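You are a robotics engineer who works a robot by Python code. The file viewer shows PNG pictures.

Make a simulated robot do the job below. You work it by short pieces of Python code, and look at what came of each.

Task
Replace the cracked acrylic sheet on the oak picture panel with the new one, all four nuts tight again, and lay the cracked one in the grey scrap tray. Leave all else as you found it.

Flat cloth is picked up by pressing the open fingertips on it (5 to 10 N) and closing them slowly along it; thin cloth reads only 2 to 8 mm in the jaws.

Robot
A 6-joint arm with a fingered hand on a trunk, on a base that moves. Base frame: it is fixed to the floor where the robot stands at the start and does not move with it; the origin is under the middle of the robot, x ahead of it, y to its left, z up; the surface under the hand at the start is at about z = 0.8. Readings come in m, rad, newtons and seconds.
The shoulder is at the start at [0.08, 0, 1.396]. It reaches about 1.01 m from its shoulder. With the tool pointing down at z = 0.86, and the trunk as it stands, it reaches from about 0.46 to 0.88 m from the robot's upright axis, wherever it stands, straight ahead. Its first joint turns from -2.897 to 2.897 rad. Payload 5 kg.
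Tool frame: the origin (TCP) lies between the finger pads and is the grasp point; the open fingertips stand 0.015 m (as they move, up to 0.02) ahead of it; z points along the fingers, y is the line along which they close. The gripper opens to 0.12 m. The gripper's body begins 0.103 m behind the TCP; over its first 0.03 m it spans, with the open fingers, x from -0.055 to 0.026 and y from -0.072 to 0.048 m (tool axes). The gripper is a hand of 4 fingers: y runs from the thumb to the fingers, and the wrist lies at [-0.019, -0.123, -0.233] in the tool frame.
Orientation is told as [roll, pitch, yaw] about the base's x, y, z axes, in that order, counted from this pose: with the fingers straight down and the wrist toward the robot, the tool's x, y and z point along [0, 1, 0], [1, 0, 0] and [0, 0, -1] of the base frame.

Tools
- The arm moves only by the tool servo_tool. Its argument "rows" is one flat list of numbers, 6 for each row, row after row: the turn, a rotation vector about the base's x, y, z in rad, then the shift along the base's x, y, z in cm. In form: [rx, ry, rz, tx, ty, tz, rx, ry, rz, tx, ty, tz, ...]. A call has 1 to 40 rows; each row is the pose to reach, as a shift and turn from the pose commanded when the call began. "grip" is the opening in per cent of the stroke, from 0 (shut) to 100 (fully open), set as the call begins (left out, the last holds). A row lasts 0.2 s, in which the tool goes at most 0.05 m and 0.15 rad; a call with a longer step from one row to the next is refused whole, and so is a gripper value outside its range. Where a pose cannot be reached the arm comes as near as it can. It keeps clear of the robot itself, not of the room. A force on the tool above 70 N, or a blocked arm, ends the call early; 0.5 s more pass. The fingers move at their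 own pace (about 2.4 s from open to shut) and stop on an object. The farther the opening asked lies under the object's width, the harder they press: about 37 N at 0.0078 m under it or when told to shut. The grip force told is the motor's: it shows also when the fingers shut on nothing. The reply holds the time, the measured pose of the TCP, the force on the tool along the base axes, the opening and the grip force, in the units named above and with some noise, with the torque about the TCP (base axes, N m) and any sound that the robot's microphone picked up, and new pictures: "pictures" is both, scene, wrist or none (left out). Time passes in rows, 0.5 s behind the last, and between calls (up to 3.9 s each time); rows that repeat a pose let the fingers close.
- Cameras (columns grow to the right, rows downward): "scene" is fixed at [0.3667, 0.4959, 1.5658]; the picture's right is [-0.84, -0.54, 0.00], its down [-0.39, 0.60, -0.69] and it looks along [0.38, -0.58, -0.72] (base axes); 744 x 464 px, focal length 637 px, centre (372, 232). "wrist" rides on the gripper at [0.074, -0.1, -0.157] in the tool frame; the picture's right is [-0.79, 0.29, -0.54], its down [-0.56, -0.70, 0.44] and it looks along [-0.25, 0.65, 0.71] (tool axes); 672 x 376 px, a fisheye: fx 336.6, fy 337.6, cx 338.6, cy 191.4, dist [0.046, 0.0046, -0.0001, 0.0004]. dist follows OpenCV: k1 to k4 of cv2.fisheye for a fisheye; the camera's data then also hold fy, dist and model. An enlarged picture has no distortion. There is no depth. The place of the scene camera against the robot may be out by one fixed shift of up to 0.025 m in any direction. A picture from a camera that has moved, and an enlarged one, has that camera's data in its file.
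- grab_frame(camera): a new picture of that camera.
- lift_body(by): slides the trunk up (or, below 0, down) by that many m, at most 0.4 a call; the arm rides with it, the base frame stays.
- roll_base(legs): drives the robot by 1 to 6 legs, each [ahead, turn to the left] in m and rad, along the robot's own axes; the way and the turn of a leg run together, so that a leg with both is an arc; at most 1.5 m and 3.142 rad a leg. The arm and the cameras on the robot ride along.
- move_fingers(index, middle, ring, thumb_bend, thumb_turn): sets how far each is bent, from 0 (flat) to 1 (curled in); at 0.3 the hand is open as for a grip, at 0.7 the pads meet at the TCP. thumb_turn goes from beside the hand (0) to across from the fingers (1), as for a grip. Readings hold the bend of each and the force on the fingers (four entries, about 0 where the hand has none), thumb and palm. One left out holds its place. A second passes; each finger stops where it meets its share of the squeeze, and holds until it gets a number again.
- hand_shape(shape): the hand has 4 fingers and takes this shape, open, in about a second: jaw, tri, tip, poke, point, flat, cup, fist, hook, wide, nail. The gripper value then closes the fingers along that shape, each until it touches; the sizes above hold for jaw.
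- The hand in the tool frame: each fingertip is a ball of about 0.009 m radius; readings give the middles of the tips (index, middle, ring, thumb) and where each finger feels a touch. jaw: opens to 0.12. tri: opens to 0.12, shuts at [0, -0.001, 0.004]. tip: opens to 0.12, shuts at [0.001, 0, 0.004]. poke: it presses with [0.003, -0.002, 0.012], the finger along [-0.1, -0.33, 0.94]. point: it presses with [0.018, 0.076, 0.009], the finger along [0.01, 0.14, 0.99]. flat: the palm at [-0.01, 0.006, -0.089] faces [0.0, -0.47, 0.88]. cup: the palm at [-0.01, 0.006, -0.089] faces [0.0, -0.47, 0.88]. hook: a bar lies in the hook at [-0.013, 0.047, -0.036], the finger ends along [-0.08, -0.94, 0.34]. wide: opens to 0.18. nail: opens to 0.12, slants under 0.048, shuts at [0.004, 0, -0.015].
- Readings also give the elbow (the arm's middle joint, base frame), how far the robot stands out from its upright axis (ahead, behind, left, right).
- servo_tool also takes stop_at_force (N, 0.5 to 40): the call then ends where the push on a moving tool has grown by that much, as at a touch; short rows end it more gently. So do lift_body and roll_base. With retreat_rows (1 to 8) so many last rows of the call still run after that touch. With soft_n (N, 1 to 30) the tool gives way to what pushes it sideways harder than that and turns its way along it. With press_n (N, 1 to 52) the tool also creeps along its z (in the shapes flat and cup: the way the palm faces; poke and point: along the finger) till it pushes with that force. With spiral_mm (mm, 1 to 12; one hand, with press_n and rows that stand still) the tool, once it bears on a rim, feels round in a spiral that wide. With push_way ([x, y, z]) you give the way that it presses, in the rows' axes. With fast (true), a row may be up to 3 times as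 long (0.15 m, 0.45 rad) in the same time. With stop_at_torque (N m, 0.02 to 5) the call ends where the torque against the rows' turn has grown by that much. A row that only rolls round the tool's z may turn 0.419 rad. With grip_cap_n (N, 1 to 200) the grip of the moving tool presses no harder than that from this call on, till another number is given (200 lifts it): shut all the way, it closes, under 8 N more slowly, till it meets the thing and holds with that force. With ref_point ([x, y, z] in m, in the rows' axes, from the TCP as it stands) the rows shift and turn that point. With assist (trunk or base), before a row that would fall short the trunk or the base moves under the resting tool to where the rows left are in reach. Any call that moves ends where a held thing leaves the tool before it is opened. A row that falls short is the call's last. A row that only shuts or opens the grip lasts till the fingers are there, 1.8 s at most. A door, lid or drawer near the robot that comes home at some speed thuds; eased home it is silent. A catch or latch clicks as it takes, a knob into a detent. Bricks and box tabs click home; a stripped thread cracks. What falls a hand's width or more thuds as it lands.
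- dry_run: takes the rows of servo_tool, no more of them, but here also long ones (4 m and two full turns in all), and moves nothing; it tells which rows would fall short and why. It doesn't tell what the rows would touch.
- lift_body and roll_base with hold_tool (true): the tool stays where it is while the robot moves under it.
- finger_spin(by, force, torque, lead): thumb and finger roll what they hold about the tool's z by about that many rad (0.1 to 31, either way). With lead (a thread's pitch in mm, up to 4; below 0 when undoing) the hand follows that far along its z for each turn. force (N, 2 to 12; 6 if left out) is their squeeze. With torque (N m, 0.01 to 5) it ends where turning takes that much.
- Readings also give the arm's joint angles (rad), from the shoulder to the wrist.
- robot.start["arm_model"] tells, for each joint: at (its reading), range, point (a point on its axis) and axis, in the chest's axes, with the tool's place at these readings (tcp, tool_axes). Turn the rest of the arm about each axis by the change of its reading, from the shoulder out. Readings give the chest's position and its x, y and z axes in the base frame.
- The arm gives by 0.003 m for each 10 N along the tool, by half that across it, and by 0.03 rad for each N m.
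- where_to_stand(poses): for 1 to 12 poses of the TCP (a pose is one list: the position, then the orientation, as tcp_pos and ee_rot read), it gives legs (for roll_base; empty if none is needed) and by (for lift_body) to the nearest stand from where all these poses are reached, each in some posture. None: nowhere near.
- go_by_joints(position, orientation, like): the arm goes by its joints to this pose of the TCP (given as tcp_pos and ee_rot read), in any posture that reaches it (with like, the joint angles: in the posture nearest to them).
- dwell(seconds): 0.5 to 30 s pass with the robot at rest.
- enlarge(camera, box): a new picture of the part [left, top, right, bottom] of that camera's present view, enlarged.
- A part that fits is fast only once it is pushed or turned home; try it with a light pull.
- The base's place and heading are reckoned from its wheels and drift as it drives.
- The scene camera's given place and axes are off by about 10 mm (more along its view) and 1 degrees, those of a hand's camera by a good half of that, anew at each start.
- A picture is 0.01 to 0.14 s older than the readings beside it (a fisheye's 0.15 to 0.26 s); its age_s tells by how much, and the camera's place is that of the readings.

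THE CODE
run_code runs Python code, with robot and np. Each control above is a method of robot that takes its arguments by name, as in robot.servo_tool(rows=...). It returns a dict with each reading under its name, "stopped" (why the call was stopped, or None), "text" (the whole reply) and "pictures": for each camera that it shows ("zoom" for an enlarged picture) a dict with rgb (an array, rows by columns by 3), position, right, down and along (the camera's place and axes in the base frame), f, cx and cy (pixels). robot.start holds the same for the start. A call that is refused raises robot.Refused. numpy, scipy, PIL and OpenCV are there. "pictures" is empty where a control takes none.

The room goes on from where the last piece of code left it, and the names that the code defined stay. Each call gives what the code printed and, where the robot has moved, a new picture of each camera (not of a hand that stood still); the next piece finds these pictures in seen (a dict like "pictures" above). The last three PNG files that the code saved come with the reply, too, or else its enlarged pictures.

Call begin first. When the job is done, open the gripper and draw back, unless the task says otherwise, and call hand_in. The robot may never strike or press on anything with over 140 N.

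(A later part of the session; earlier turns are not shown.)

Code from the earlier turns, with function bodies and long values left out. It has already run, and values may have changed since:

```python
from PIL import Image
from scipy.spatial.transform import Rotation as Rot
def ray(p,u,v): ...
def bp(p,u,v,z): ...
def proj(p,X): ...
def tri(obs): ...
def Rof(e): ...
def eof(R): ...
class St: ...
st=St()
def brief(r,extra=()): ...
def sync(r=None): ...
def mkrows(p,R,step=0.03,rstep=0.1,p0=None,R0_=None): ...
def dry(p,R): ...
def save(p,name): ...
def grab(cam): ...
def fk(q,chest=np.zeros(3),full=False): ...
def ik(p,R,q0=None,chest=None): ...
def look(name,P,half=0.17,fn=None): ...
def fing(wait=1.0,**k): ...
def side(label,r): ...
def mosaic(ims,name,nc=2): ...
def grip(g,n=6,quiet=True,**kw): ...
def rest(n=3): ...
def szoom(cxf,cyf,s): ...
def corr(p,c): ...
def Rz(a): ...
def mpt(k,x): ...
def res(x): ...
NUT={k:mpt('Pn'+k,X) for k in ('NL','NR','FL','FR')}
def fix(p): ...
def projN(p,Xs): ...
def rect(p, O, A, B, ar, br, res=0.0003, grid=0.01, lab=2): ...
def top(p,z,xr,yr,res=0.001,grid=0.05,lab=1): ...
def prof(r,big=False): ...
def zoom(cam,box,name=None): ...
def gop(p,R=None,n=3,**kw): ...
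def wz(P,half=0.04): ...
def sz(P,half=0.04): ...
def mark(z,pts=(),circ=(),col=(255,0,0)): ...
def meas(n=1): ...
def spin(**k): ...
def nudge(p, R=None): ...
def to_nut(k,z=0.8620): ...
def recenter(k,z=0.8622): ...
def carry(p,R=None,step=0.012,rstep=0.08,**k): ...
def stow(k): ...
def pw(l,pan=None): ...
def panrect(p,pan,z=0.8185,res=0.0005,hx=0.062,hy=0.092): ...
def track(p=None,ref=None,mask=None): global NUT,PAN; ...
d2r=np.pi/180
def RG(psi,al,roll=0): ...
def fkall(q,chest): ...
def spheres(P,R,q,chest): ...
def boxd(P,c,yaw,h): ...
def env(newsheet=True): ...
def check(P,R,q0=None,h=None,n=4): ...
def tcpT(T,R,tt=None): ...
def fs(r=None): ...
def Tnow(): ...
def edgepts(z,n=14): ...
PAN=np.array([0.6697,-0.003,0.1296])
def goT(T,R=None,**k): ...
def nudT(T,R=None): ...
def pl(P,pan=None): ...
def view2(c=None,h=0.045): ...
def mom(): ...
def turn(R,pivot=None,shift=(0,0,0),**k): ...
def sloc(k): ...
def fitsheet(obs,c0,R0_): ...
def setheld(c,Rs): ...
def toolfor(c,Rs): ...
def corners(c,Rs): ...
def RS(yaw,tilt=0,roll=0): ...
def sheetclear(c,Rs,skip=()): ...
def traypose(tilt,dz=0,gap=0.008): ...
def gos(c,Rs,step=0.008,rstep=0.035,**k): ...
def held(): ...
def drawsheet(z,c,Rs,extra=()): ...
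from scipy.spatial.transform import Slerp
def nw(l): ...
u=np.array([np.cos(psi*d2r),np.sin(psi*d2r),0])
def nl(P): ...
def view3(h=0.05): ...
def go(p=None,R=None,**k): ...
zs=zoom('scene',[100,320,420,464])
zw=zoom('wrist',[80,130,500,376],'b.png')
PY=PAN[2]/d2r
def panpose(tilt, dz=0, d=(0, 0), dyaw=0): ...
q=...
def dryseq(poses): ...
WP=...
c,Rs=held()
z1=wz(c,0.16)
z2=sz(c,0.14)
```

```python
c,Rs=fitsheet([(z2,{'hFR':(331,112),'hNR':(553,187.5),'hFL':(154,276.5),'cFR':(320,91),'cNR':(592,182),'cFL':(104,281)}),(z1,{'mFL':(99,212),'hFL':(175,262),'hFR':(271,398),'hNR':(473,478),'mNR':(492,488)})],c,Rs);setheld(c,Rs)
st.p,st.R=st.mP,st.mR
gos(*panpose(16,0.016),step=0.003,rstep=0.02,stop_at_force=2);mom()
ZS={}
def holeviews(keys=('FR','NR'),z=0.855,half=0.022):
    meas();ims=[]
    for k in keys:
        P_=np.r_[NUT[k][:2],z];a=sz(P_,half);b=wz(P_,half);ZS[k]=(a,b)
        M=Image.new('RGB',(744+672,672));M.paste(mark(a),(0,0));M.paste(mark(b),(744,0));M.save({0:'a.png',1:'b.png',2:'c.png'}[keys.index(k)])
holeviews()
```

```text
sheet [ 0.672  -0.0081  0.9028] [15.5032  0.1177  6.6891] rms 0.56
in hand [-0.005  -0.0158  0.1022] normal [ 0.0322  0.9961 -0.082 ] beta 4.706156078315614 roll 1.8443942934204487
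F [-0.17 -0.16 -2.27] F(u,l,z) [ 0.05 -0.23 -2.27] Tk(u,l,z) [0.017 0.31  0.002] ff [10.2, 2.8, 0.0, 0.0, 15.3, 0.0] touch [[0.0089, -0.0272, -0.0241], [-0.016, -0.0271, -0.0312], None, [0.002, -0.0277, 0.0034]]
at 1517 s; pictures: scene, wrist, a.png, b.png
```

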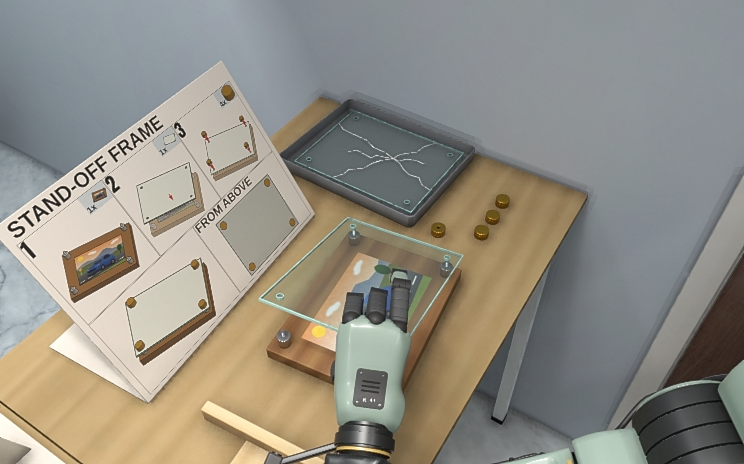

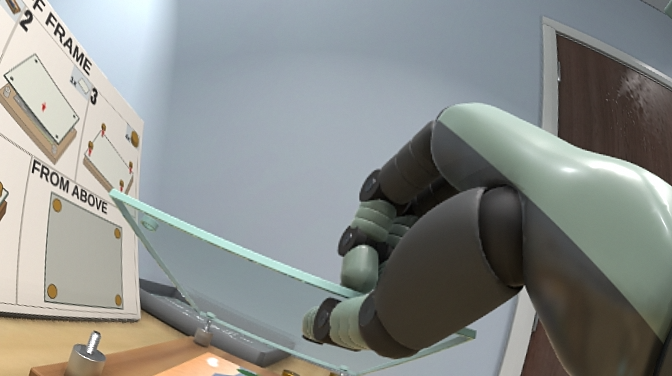

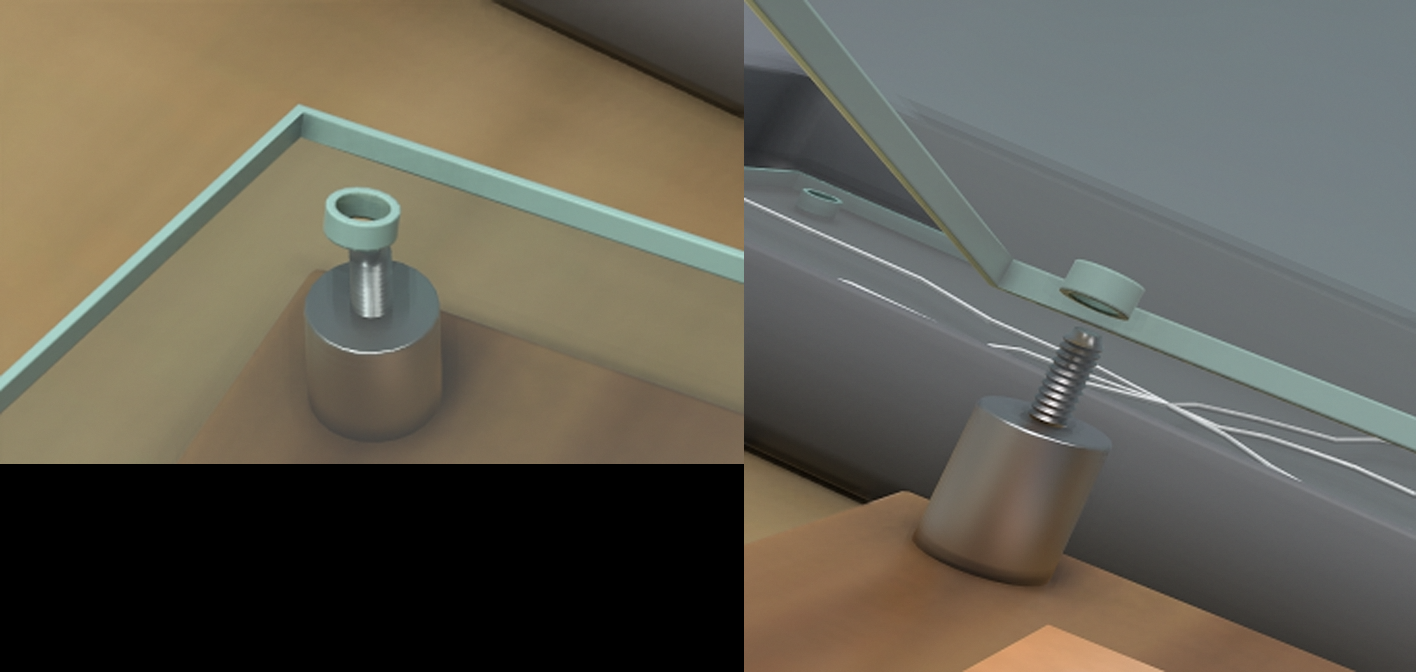

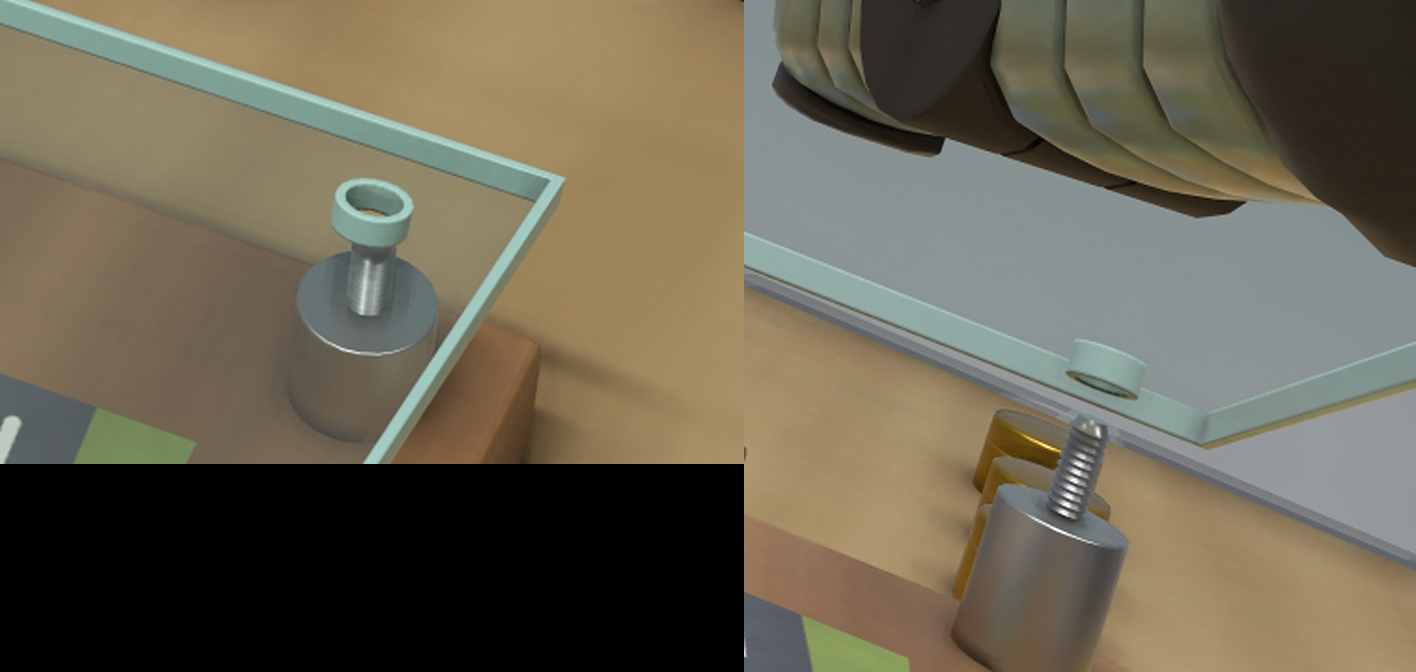

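```python
def rel(k,hs,ps,hw,pw_):
    a,b=fix(ZS[k][0]),fix(ZS[k][1])
    H,e1=tri([(a,*hs),(b,*hw)]);Pp,e2=tri([(a,*ps),(b,*pw_)]);print(k,'post',Pp,e2,'hole',e1,'hole-post mm (panel axes)',(Rz(-PAN[2])@(H-Pp)*1000).round(1));return H-Pp
dF=rel('FR',(361.5,230),(373,306),(352,303),(299,422))
dN=rel('NR',(371,224),(367.5,302),(357,383),(319,516))
print(NUT)
```

```text
FR post [ 0.7617 -0.1028  0.8428] [0.0, 0.0] hole [0.0002, 0.0002] hole-post mm (panel axes) [ 0.2  1.6 16.3]
NR post [ 0.6024 -0.1218  0.8432] [0.0003, 0.0003] hole [0.0001, 0.0001] hole-post mm (panel axes) [ 0.5  1.3 16.7]
{'NL': array([0.5758, 0.0953, 0.8595]), 'NR': array([ 0.6029, -0.123 ,  0.8595]), 'FL': array([0.7346, 0.115 , 0.8595]), 'FR': array([ 0.7617, -0.1033,  0.8595])}
at 1517 s; pictures: none, as the robot has not moved
```

```python
go(st.p+Rz(PAN[2])@[-0.0003,-0.0009,-0.002],step=0.003,quiet=True)
r=go(st.p+[0,0,-0.007],step=0.002,stop_at_force=1.5,quiet=True);mom()
holeviews(z=0.85)
```

```text
F [ 0.12 -0.12 -2.45] F(u,l,z) [ 0.17  0.04 -2.45] Tk(u,l,z) [0.018 0.289 0.002] ff [10.1, 2.7, 0.0, 0.0, 15.3, 0.0] touch [[0.0086, -0.0271, -0.0239], [-0.0159, -0.0277, -0.0309], None, [0.002, -0.0285, 0.0042]]
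at 1521 s; pictures: scene, wrist, a.png, b.png
```

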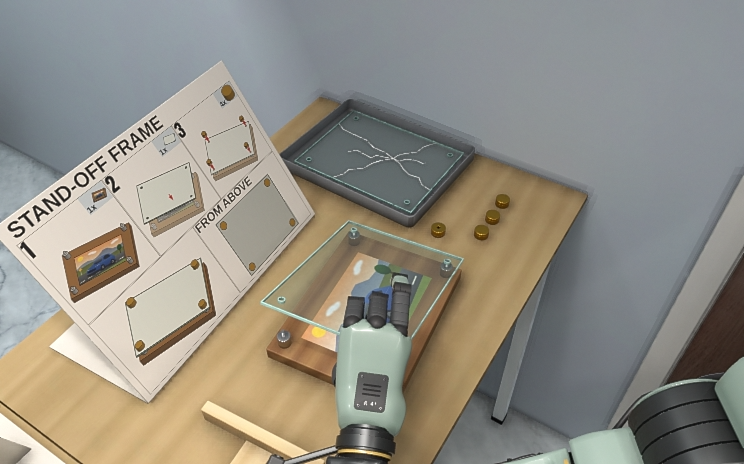

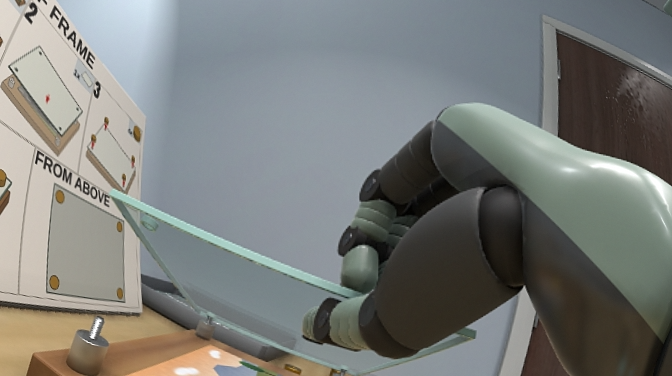

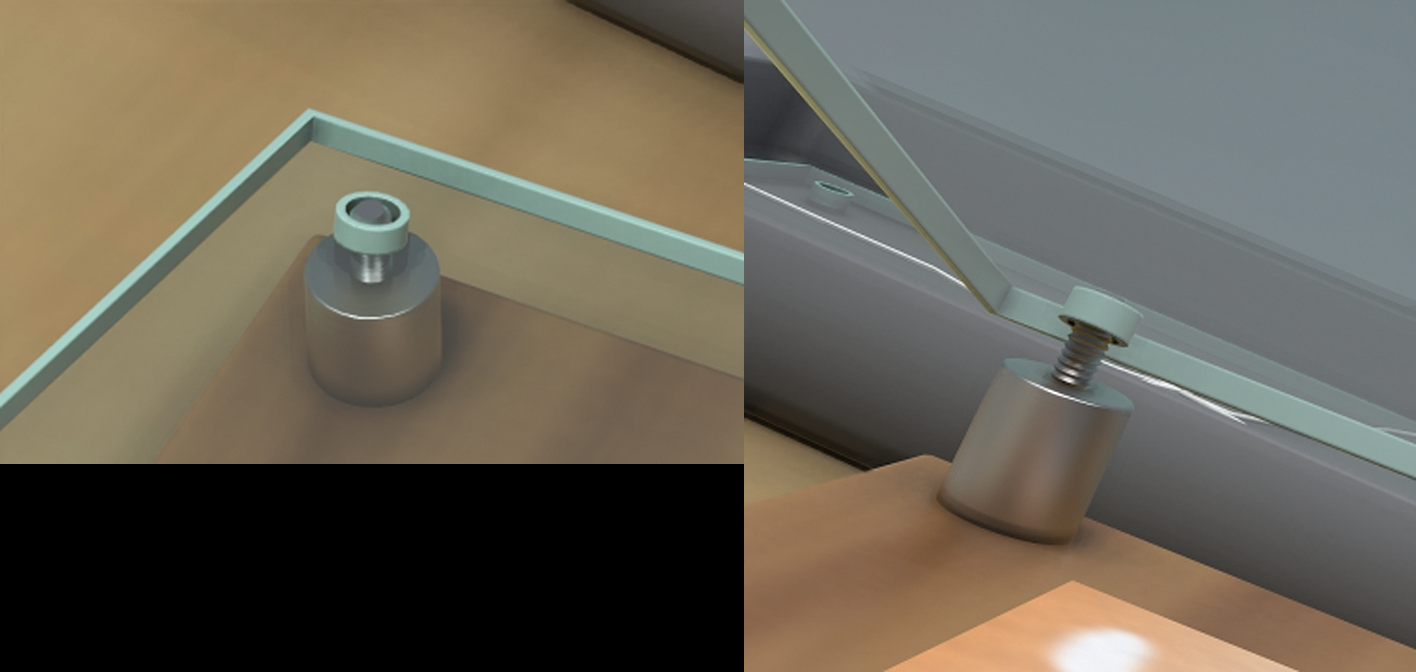

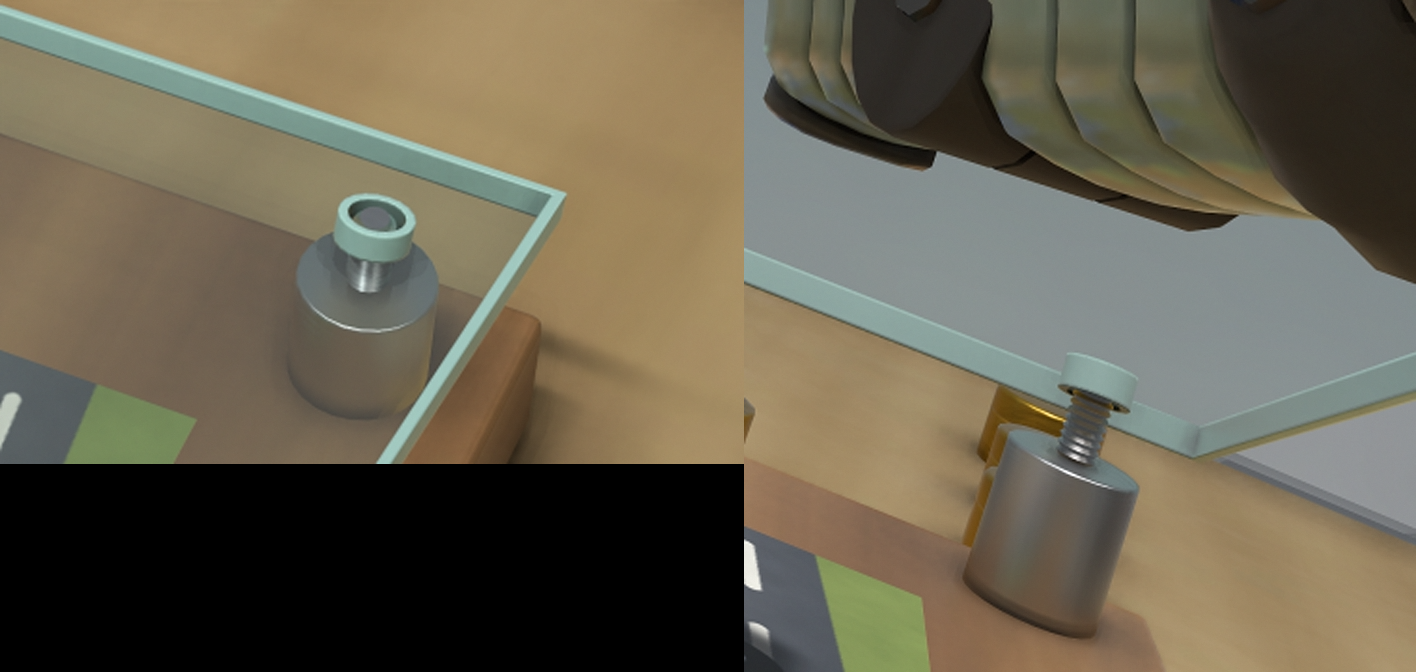

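```python
for i in range(4):
    r=go(st.p+[0,0,-0.003],step=0.003,quiet=True);F=mom()
    if F[2]>-1.8:break
check(st.p,st.R)
r=grip(40,10);fs(r)
r=grip(40,6);fs(r)
holeviews(z=0.85)
T=Tnow();print(pl(T));z2=sz(pw([0,0,0.86]),0.14);save(z2,'c.png')
```

```text
F [-0.09  0.82 -2.47] F(u,l,z) [-0.75  0.34 -2.47] Tk(u,l,z) [0.027 0.303 0.018] ff [10.6, 2.6, 0.0, 0.1, 15.5, 0.1] touch [[0.0087, -0.0273, -0.025], [-0.0163, -0.0272, -0.0314], None, [0.0025, -0.0273, 0.0039]]
F [-0.14  0.13 -2.41] F(u,l,z) [-0.19 -0.05 -2.41] Tk(u,l,z) [0.006 0.303 0.014] ff [10.3, 2.6, 0.0, 0.0, 15.1, 0.0] touch [[0.0093, -0.0262, -0.0253], [-0.0165, -0.0275, -0.0305], None, [0.002, -0.0278, 0.004]]
F [-0.9   1.11 -1.83] F(u,l,z) [-1.42 -0.21 -1.83] Tk(u,l,z) [0.018 0.231 0.01 ] ff [10.3, 2.4, 0.0, 0.0, 14.9, 0.0] touch [[0.0089, -0.0275, -0.0257], [-0.0165, -0.027, -0.0311], None, [0.0026, -0.0279, 0.0039]]
F [-0.44  3.21 -1.07] F(u,l,z) [-2.99  1.26 -1.07] Tk(u,l,z) [0.011 0.178 0.003] ff [10.5, 2.6, 0.0, 0.0, 15.1, 0.0] touch [[0.0083, -0.0267, -0.0251], [-0.0162, -0.0276, -0.0319], None, [0.0026, -0.0307, -0.0269]]
q [-0.62  0.44  0.    0.71  1.36  1.84 -1.07] err 0.0000 margin 0.16 [(19, 'j5a', 'table'), (34, 'cam', 'rest'), (36, 'thIP', 'postNL'), (41, 'thMCP', 'postNL')]
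bend [0.54, 0.54, 0.53, 0.54, 1.0] ff [0.0, 0.0, 0.1, 0.0, 1.3, 0.0] g 0.0 tips [[0.0079, 0.0328, 0.0042], [-0.0143, 0.0338, 0.0048], [-0.0348, 0.0355, 0.0007], [0.0001, -0.034, 0.0038]] touch [None, None, None, [0.0014, -0.0247, 0.003]] F [0.21, 0.79, -1.19] T [-0.01, 0.0, -0.02]
bend [0.54, 0.54, 0.53, 0.53, 1.0] ff [0.0, 0.0, 0.0, 0.0, 1.3, 0.0] g 0.1 tips [[0.0079, 0.0328, 0.0042], [-0.0143, 0.0338, 0.0048], [-0.0354, 0.0338, 0.0016], [-0.0005, -0.0342, 0.0031]] touch [None, None, None, [0.0003, -0.0251, 0.0013]] F [0.1, 0.65, -1.14] T [0.01, -0.02, 0.01]
[-0.031   0.0901  0.8877]
at 1535 s; pictures: scene, wrist, a.png, b.png, c.png
```

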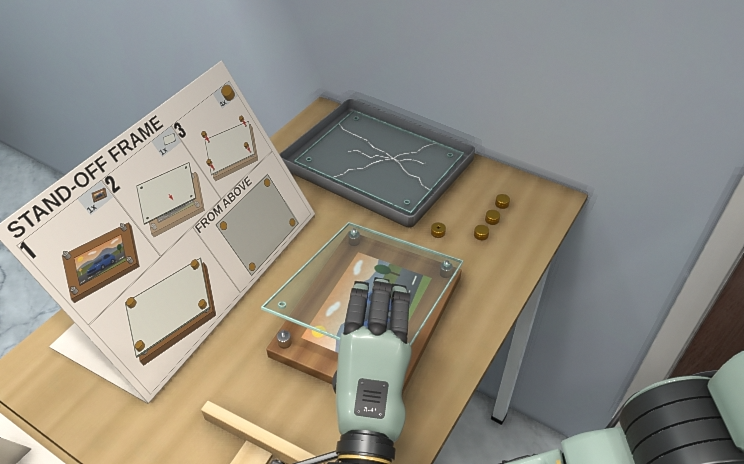

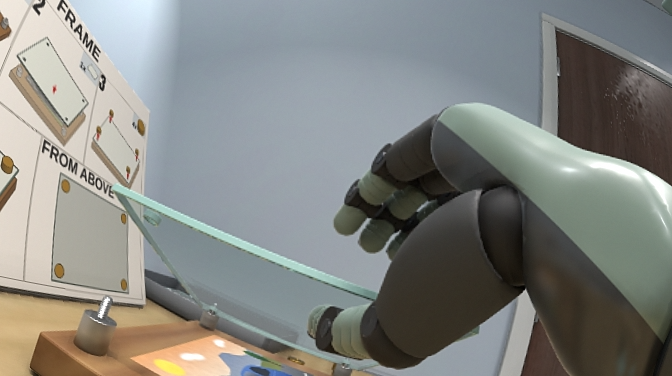

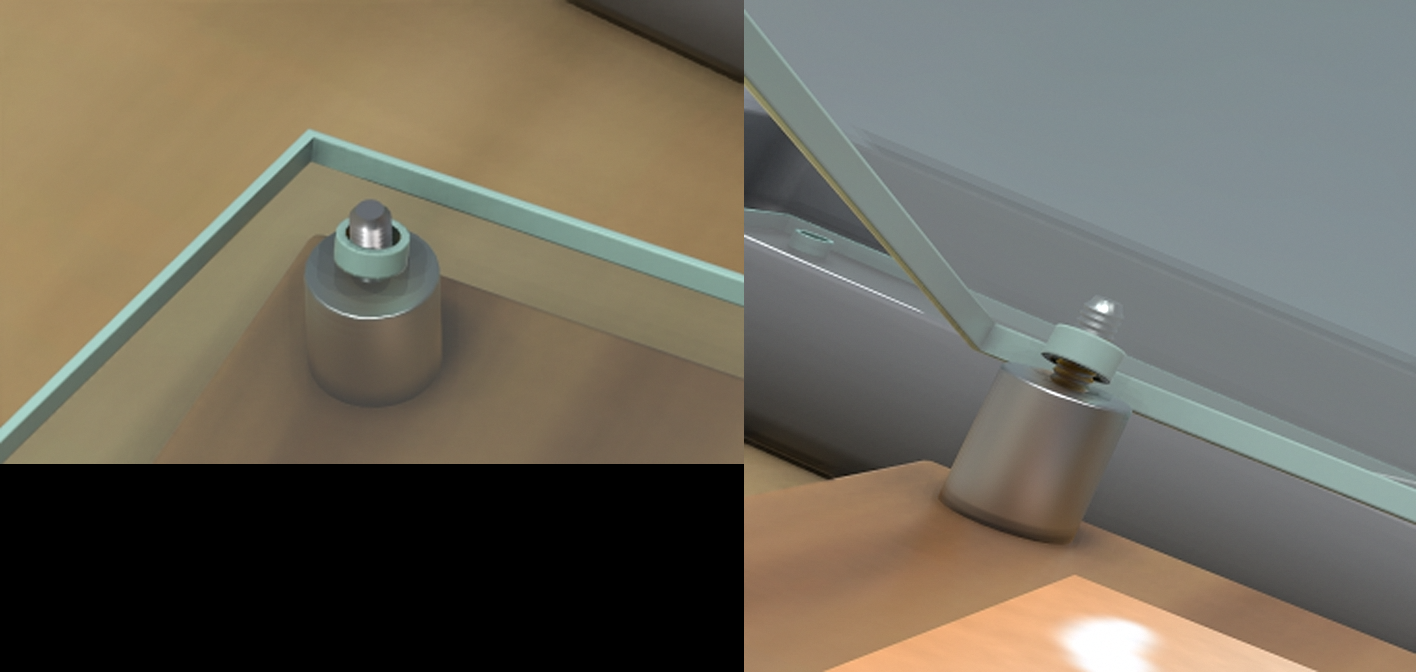

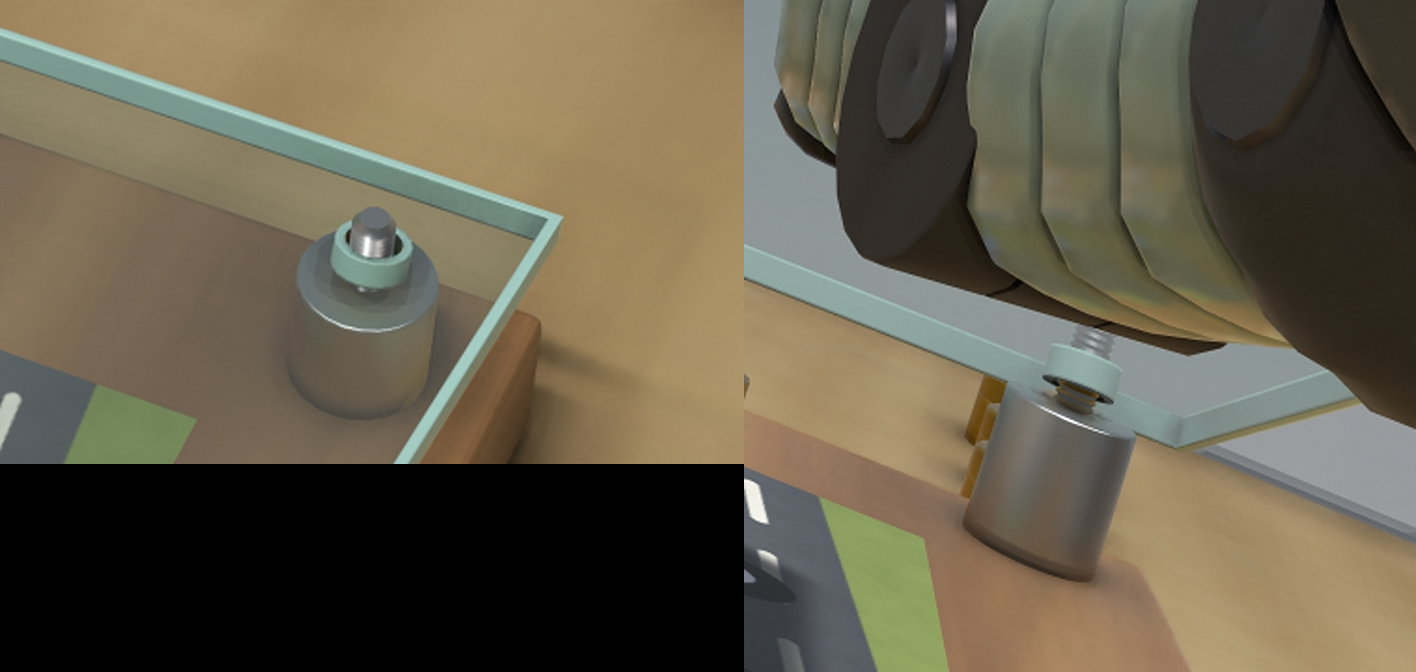

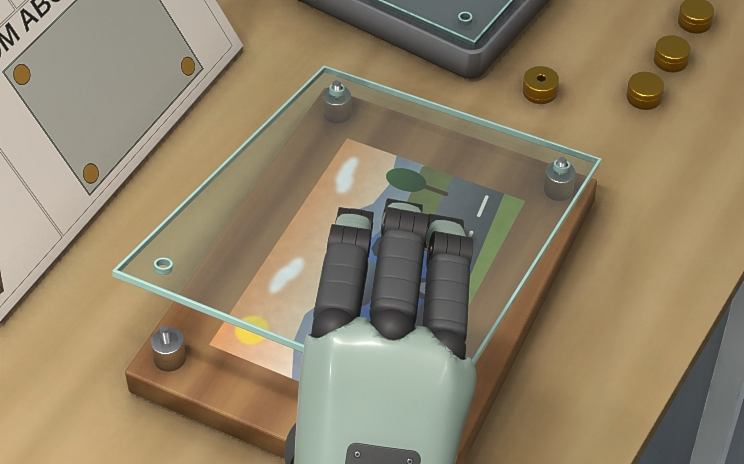

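```python
st.p,st.R=meas();TT=np.array([0,-0.034,0.0035]);R_0=st.R
f=st.R[:,2];print(np.degrees(np.arctan2(f[1],f[0])),np.degrees(np.arcsin(-f[2])))
plan=[(pw([-0.031,0.110,0.8935]),R_0),(pw([-0.031,0.114,0.872]),RG(-60,27,3)),(pw([-0.031,0.117,0.8505]),RG(-60,32,0))]
q=st.last['joint angles']
for T,R_ in plan+[(pw([-0.031,0.12,0.836]),RG(-60,33,0)),(pw([-0.04,0.15,0.836]),RG(-60,33,0))]: q=check(tcpT(T,R_),R_,q)
for T,R_ in plan:
    r=goT(T,R_,step=0.003,rstep=0.025,stop_at_force=3,quiet=True);fs(r)
    if r['stopped']:break
holeviews(keys=('FL','NL','FR'),z=0.853);print(pl(Tnow()))
```

```text
-59.11338800461141 19.607404464076282
q [-0.65  0.47  0.    0.68  1.37  1.87 -1.08] err 0.0000 margin 0.14 [(27, 'j5a', 'table'), (41, 'cam', 'rest'), (45, 'thIP', 'postNL'), (57, 'j5a', 'rest')]
q [-0.66  0.41  0.    0.82  1.45  1.76 -1.21] err 0.0000 margin 0.24 [(32, 'thIP', 'postNL'), (36, 'cam', 'rest'), (38, 'j5a', 'table'), (45, 'thIP', 'panel')]
q [-0.66  0.42  0.    0.82  1.53  1.73 -1.25] err 0.0000 margin 0.28 [(26, 'thIP', 'panel'), (26, 'thIP', 'postNL'), (27, 'cam', 'rest'), (39, 'j5a', 'table')]
q [-0.66  0.45  0.    0.74  1.56  1.72 -1.19] err 0.0000 margin 0.28 [(14, 'thIP', 'panel'), (15, 'cam', 'rest'), (27, 'thIP', 'postNL'), (29, 'j5a', 'table')]
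q [-0.72  0.49  0.    0.67  1.59  1.78 -1.16] err 0.0000 margin 0.23 [(15, 'cam', 'rest'), (31, 'j5a', 'table'), (33, 'thMCP', 'rest'), (35, 'thIP', 'panel')]
bend [0.54, 0.54, 0.54, 0.54, 1.0] ff [0.0, 0.1, 0.1, 0.0, 1.3, 0.0] g 0.1 tips [[0.0079, 0.0328, 0.0042], [-0.0143, 0.0338, 0.0048], [-0.0354, 0.0338, 0.0016], [0.0006, -0.034, 0.0031]] touch [None, None, None, [0.0002, -0.0249, 0.0015]] F [0.5, -0.3, -1.8] T [-0.03, 0.02, -0.04]
bend [0.54, 0.54, 0.54, 0.54, 1.0] ff [0.0, 0.0, 0.0, 0.0, 1.2, 0.1] g 0.1 tips [[0.0079, 0.0328, 0.0042], [-0.0143, 0.0338, 0.0048], [-0.0354, 0.0338, 0.0016], [0.0002, -0.0346, 0.0037]] touch [None, None, None, [0.0004, -0.0262, 0.0007]] F [-1.0, 1.3, -1.0] T [0.0, 0.02, 0.0]
bend [0.54, 0.54, 0.54, 0.54, 1.0] ff [0.0, 0.0, 0.0, 0.1, 1.2, 0.0] g 0.1 tips [[0.0079, 0.0328, 0.0042], [-0.0143, 0.0338, 0.0048], [-0.0354, 0.0338, 0.0016], [0.0002, -0.0346, 0.0037]] touch [None, None, None, [-0.0005, -0.0324, -0.0156]] F [-1.0, -0.4, -1.9] T [-0.03, -0.03, 0.03]
[-0.0321  0.1163  0.8501]
at 1543 s; pictures: scene, wrist, a.png, b.png, c.png
```

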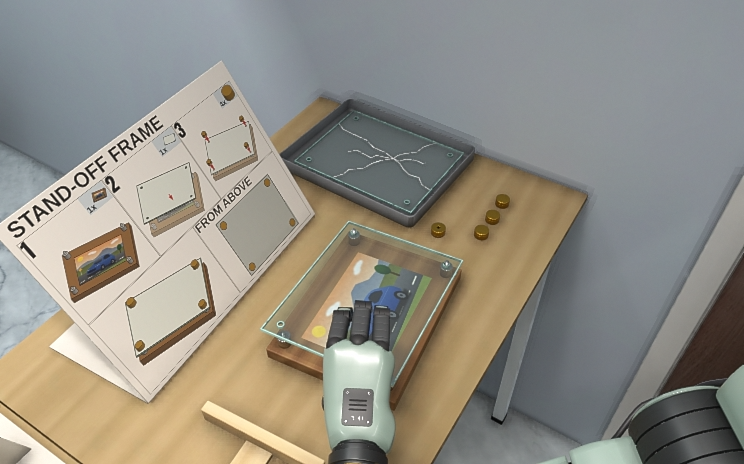

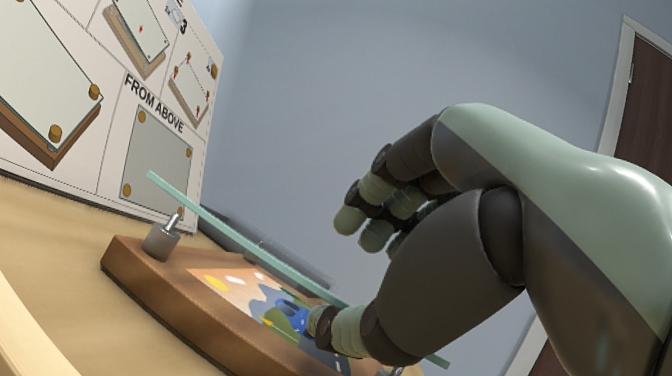

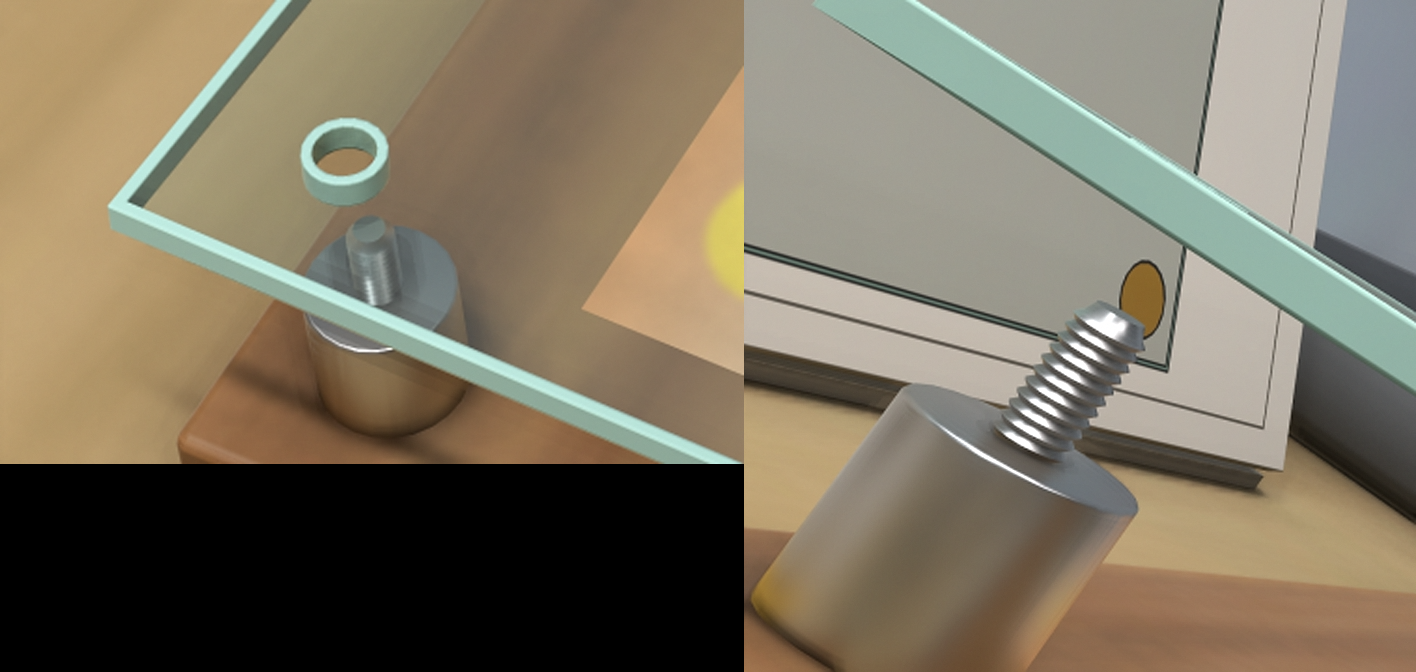

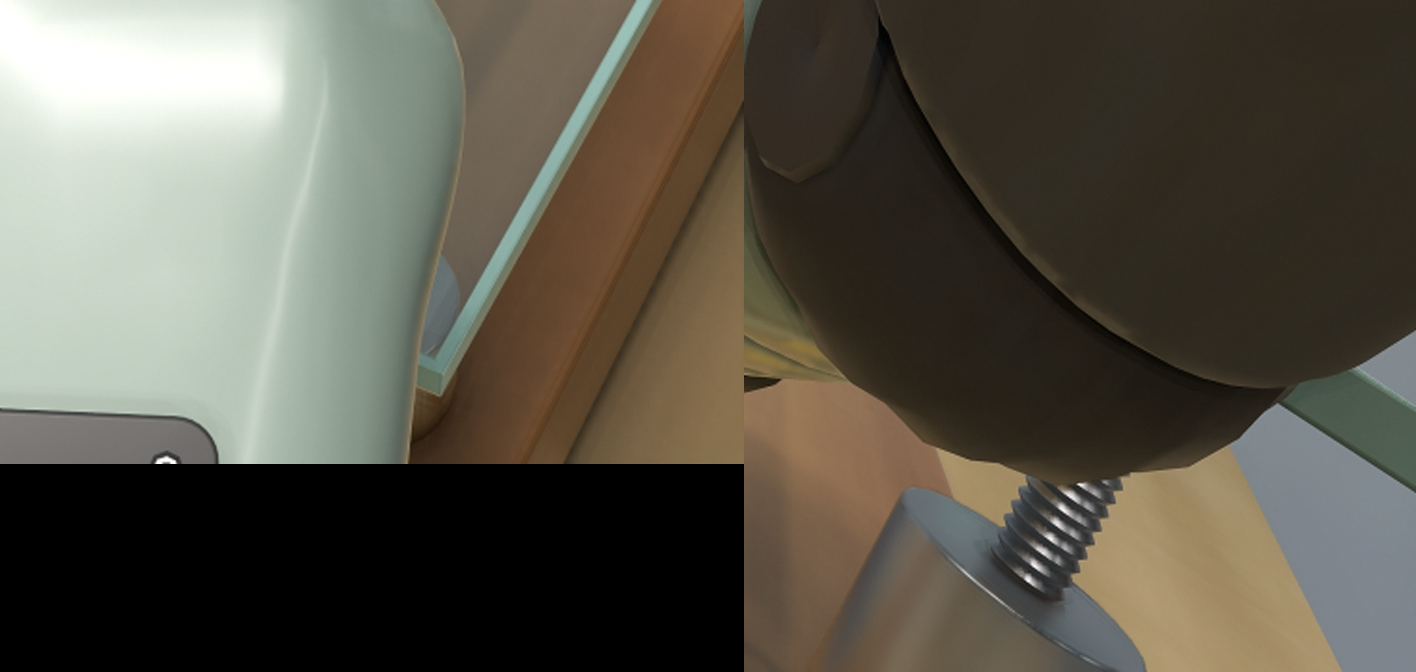

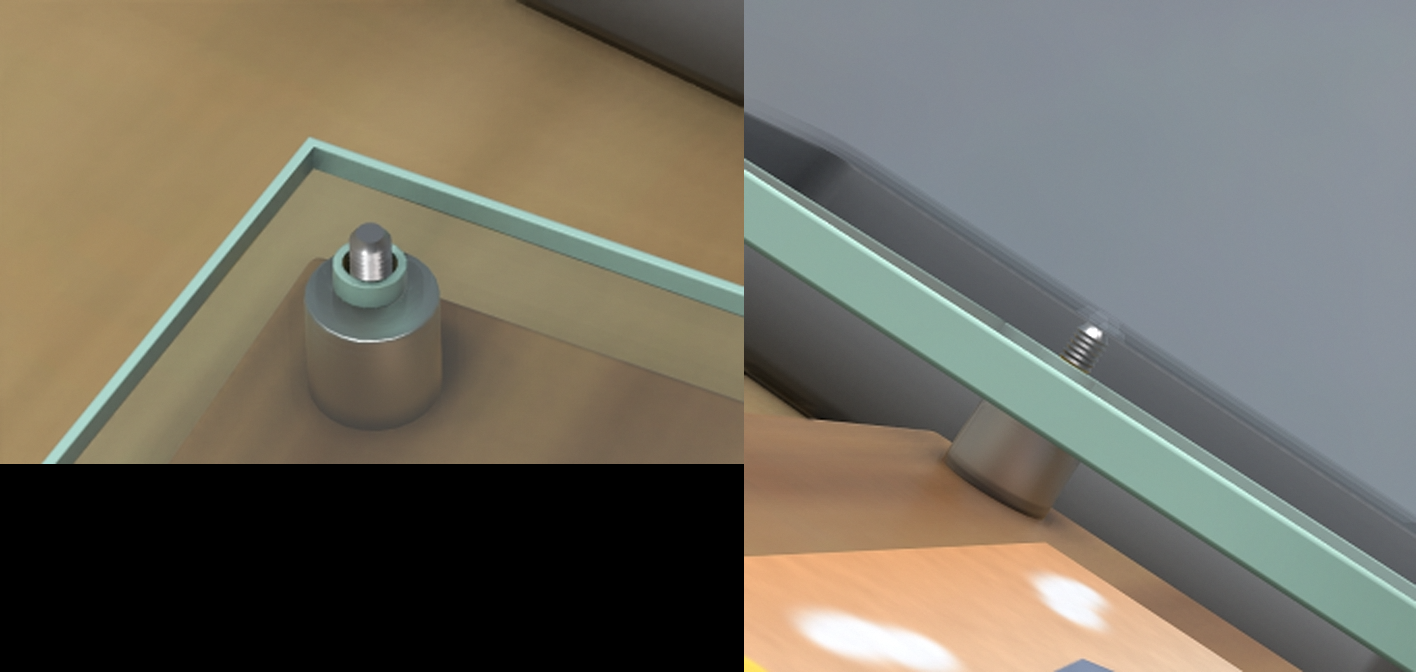

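```python
a=fix(ZS['FL'][0]);post=bp(a,381,289,0.843);b=fix(ZS['FL'][1])
for z in (0.861,0.862,0.863,0.864,0.865,0.866):
    H=bp(a,346,173,z);print(z,(Rz(-PAN[2])@(H-post)*1000).round(1),proj(b,H+[0,0,0.004]).round(),)
print(proj(b,post),proj(b,post+[0,0,0.013]))
a2=fix(ZS['FR'][0]);p2=bp(a2,373,296,0.843);print('FR',(Rz(-PAN[2])@(bp(a2,370,263,0.848)-p2)*1000).round(1))
```

```text
0.861 [ 4.2 -2.5 18. ] [429. 180.]
0.862 [ 3.7 -1.9 19. ] [437. 171.]
0.863 [ 3.2 -1.3 20. ] [446. 162.]
0.864 [ 2.7 -0.8 21. ] [455. 153.]
0.865 [ 2.2 -0.2 22. ] [464. 144.]
0.866 [ 1.8  0.4 23. ] [473. 135.]
[281.0995 439.6146] [384.2573 297.2609]
FR [ 0.9 -1.3  5. ]
at 1543 s; pictures: none, as the robot has not moved
```

```python
st.p,st.R=meas()
go(st.p+Rz(PAN[2])@[-0.003,0.0005,-0.005],step=0.002,stop_at_force=3,quiet=True);fs()
holeviews(keys=('FL',),z=0.853);print(pl(Tnow()))
```

```text
bend [0.54, 0.54, 0.54, 0.52, 1.0] ff [0.1, 0.1, 0.1, 0.0, 1.1, 0.0] g 0.0 tips [[0.0079, 0.0328, 0.0042], [-0.0143, 0.0338, 0.0048], [-0.0354, 0.0338, 0.0016], [-0.0007, -0.034, 0.0028]] touch [None, None, None, [0.0, -0.0318, -0.016]] F [1.0, -0.6, -1.9] T [-0.06, -0.02, -0.01]
[-0.0344  0.1159  0.845 ]
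at 1546 s; pictures: scene, wrist, a.png
```

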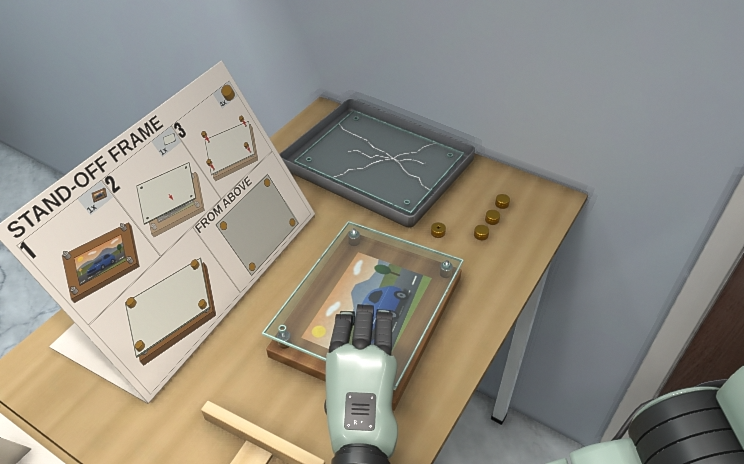

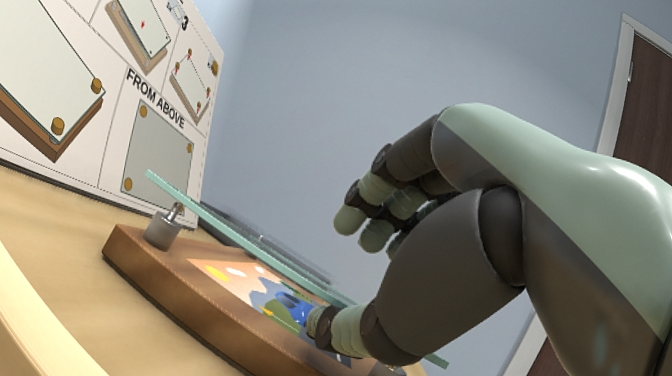

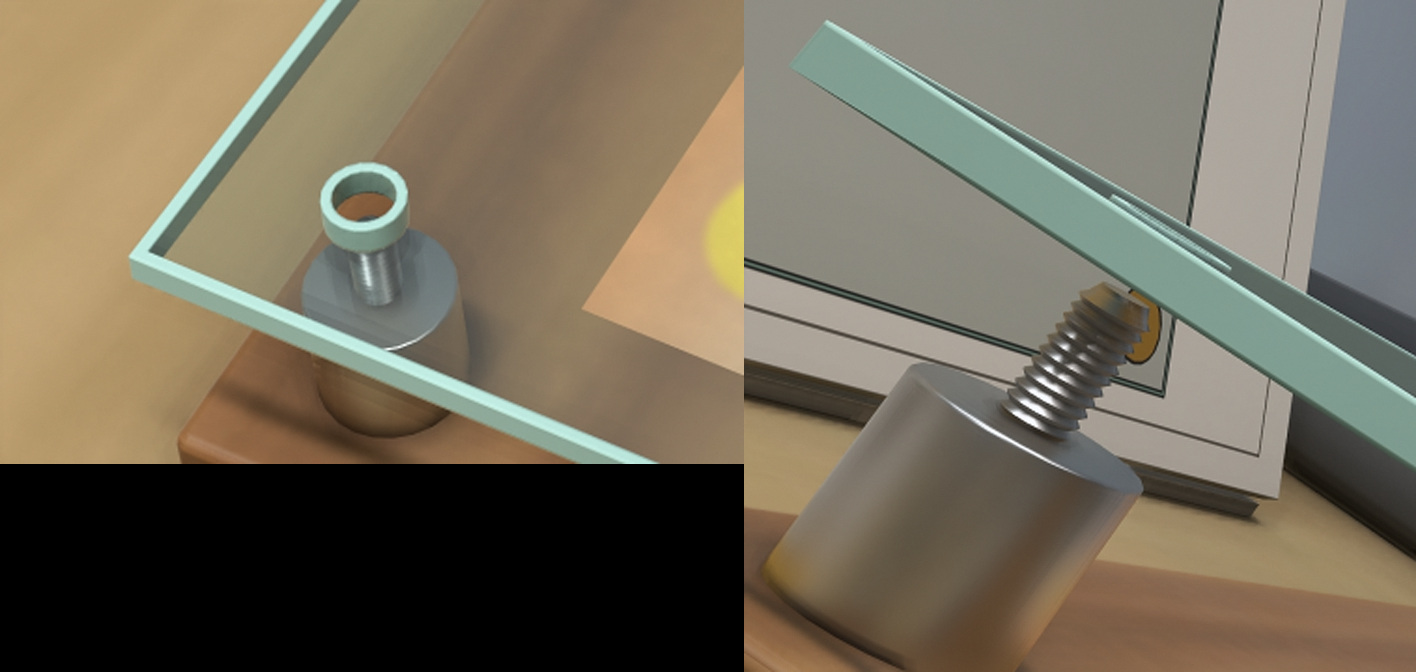

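```python
go(st.p+Rz(PAN[2])@[0,0.002,-0.008],step=0.002,stop_at_force=3,quiet=True);mom()
holeviews(keys=('FL','NL'),z=0.85);print(pl(Tnow()))
```

```text
F [ 0.34 -0.2  -1.11] F(u,l,z) [ 0.34  0.2  -1.11] Tk(u,l,z) [0.018 0.016 0.018] ff [0.0, 0.0, 0.0, 0.0, 1.0, 0.1] touch [None, None, None, [-0.0009, -0.0309, -0.0135]]
[-0.0357  0.1199  0.8366]
at 1550 s; pictures: scene, wrist, a.png, b.png
```

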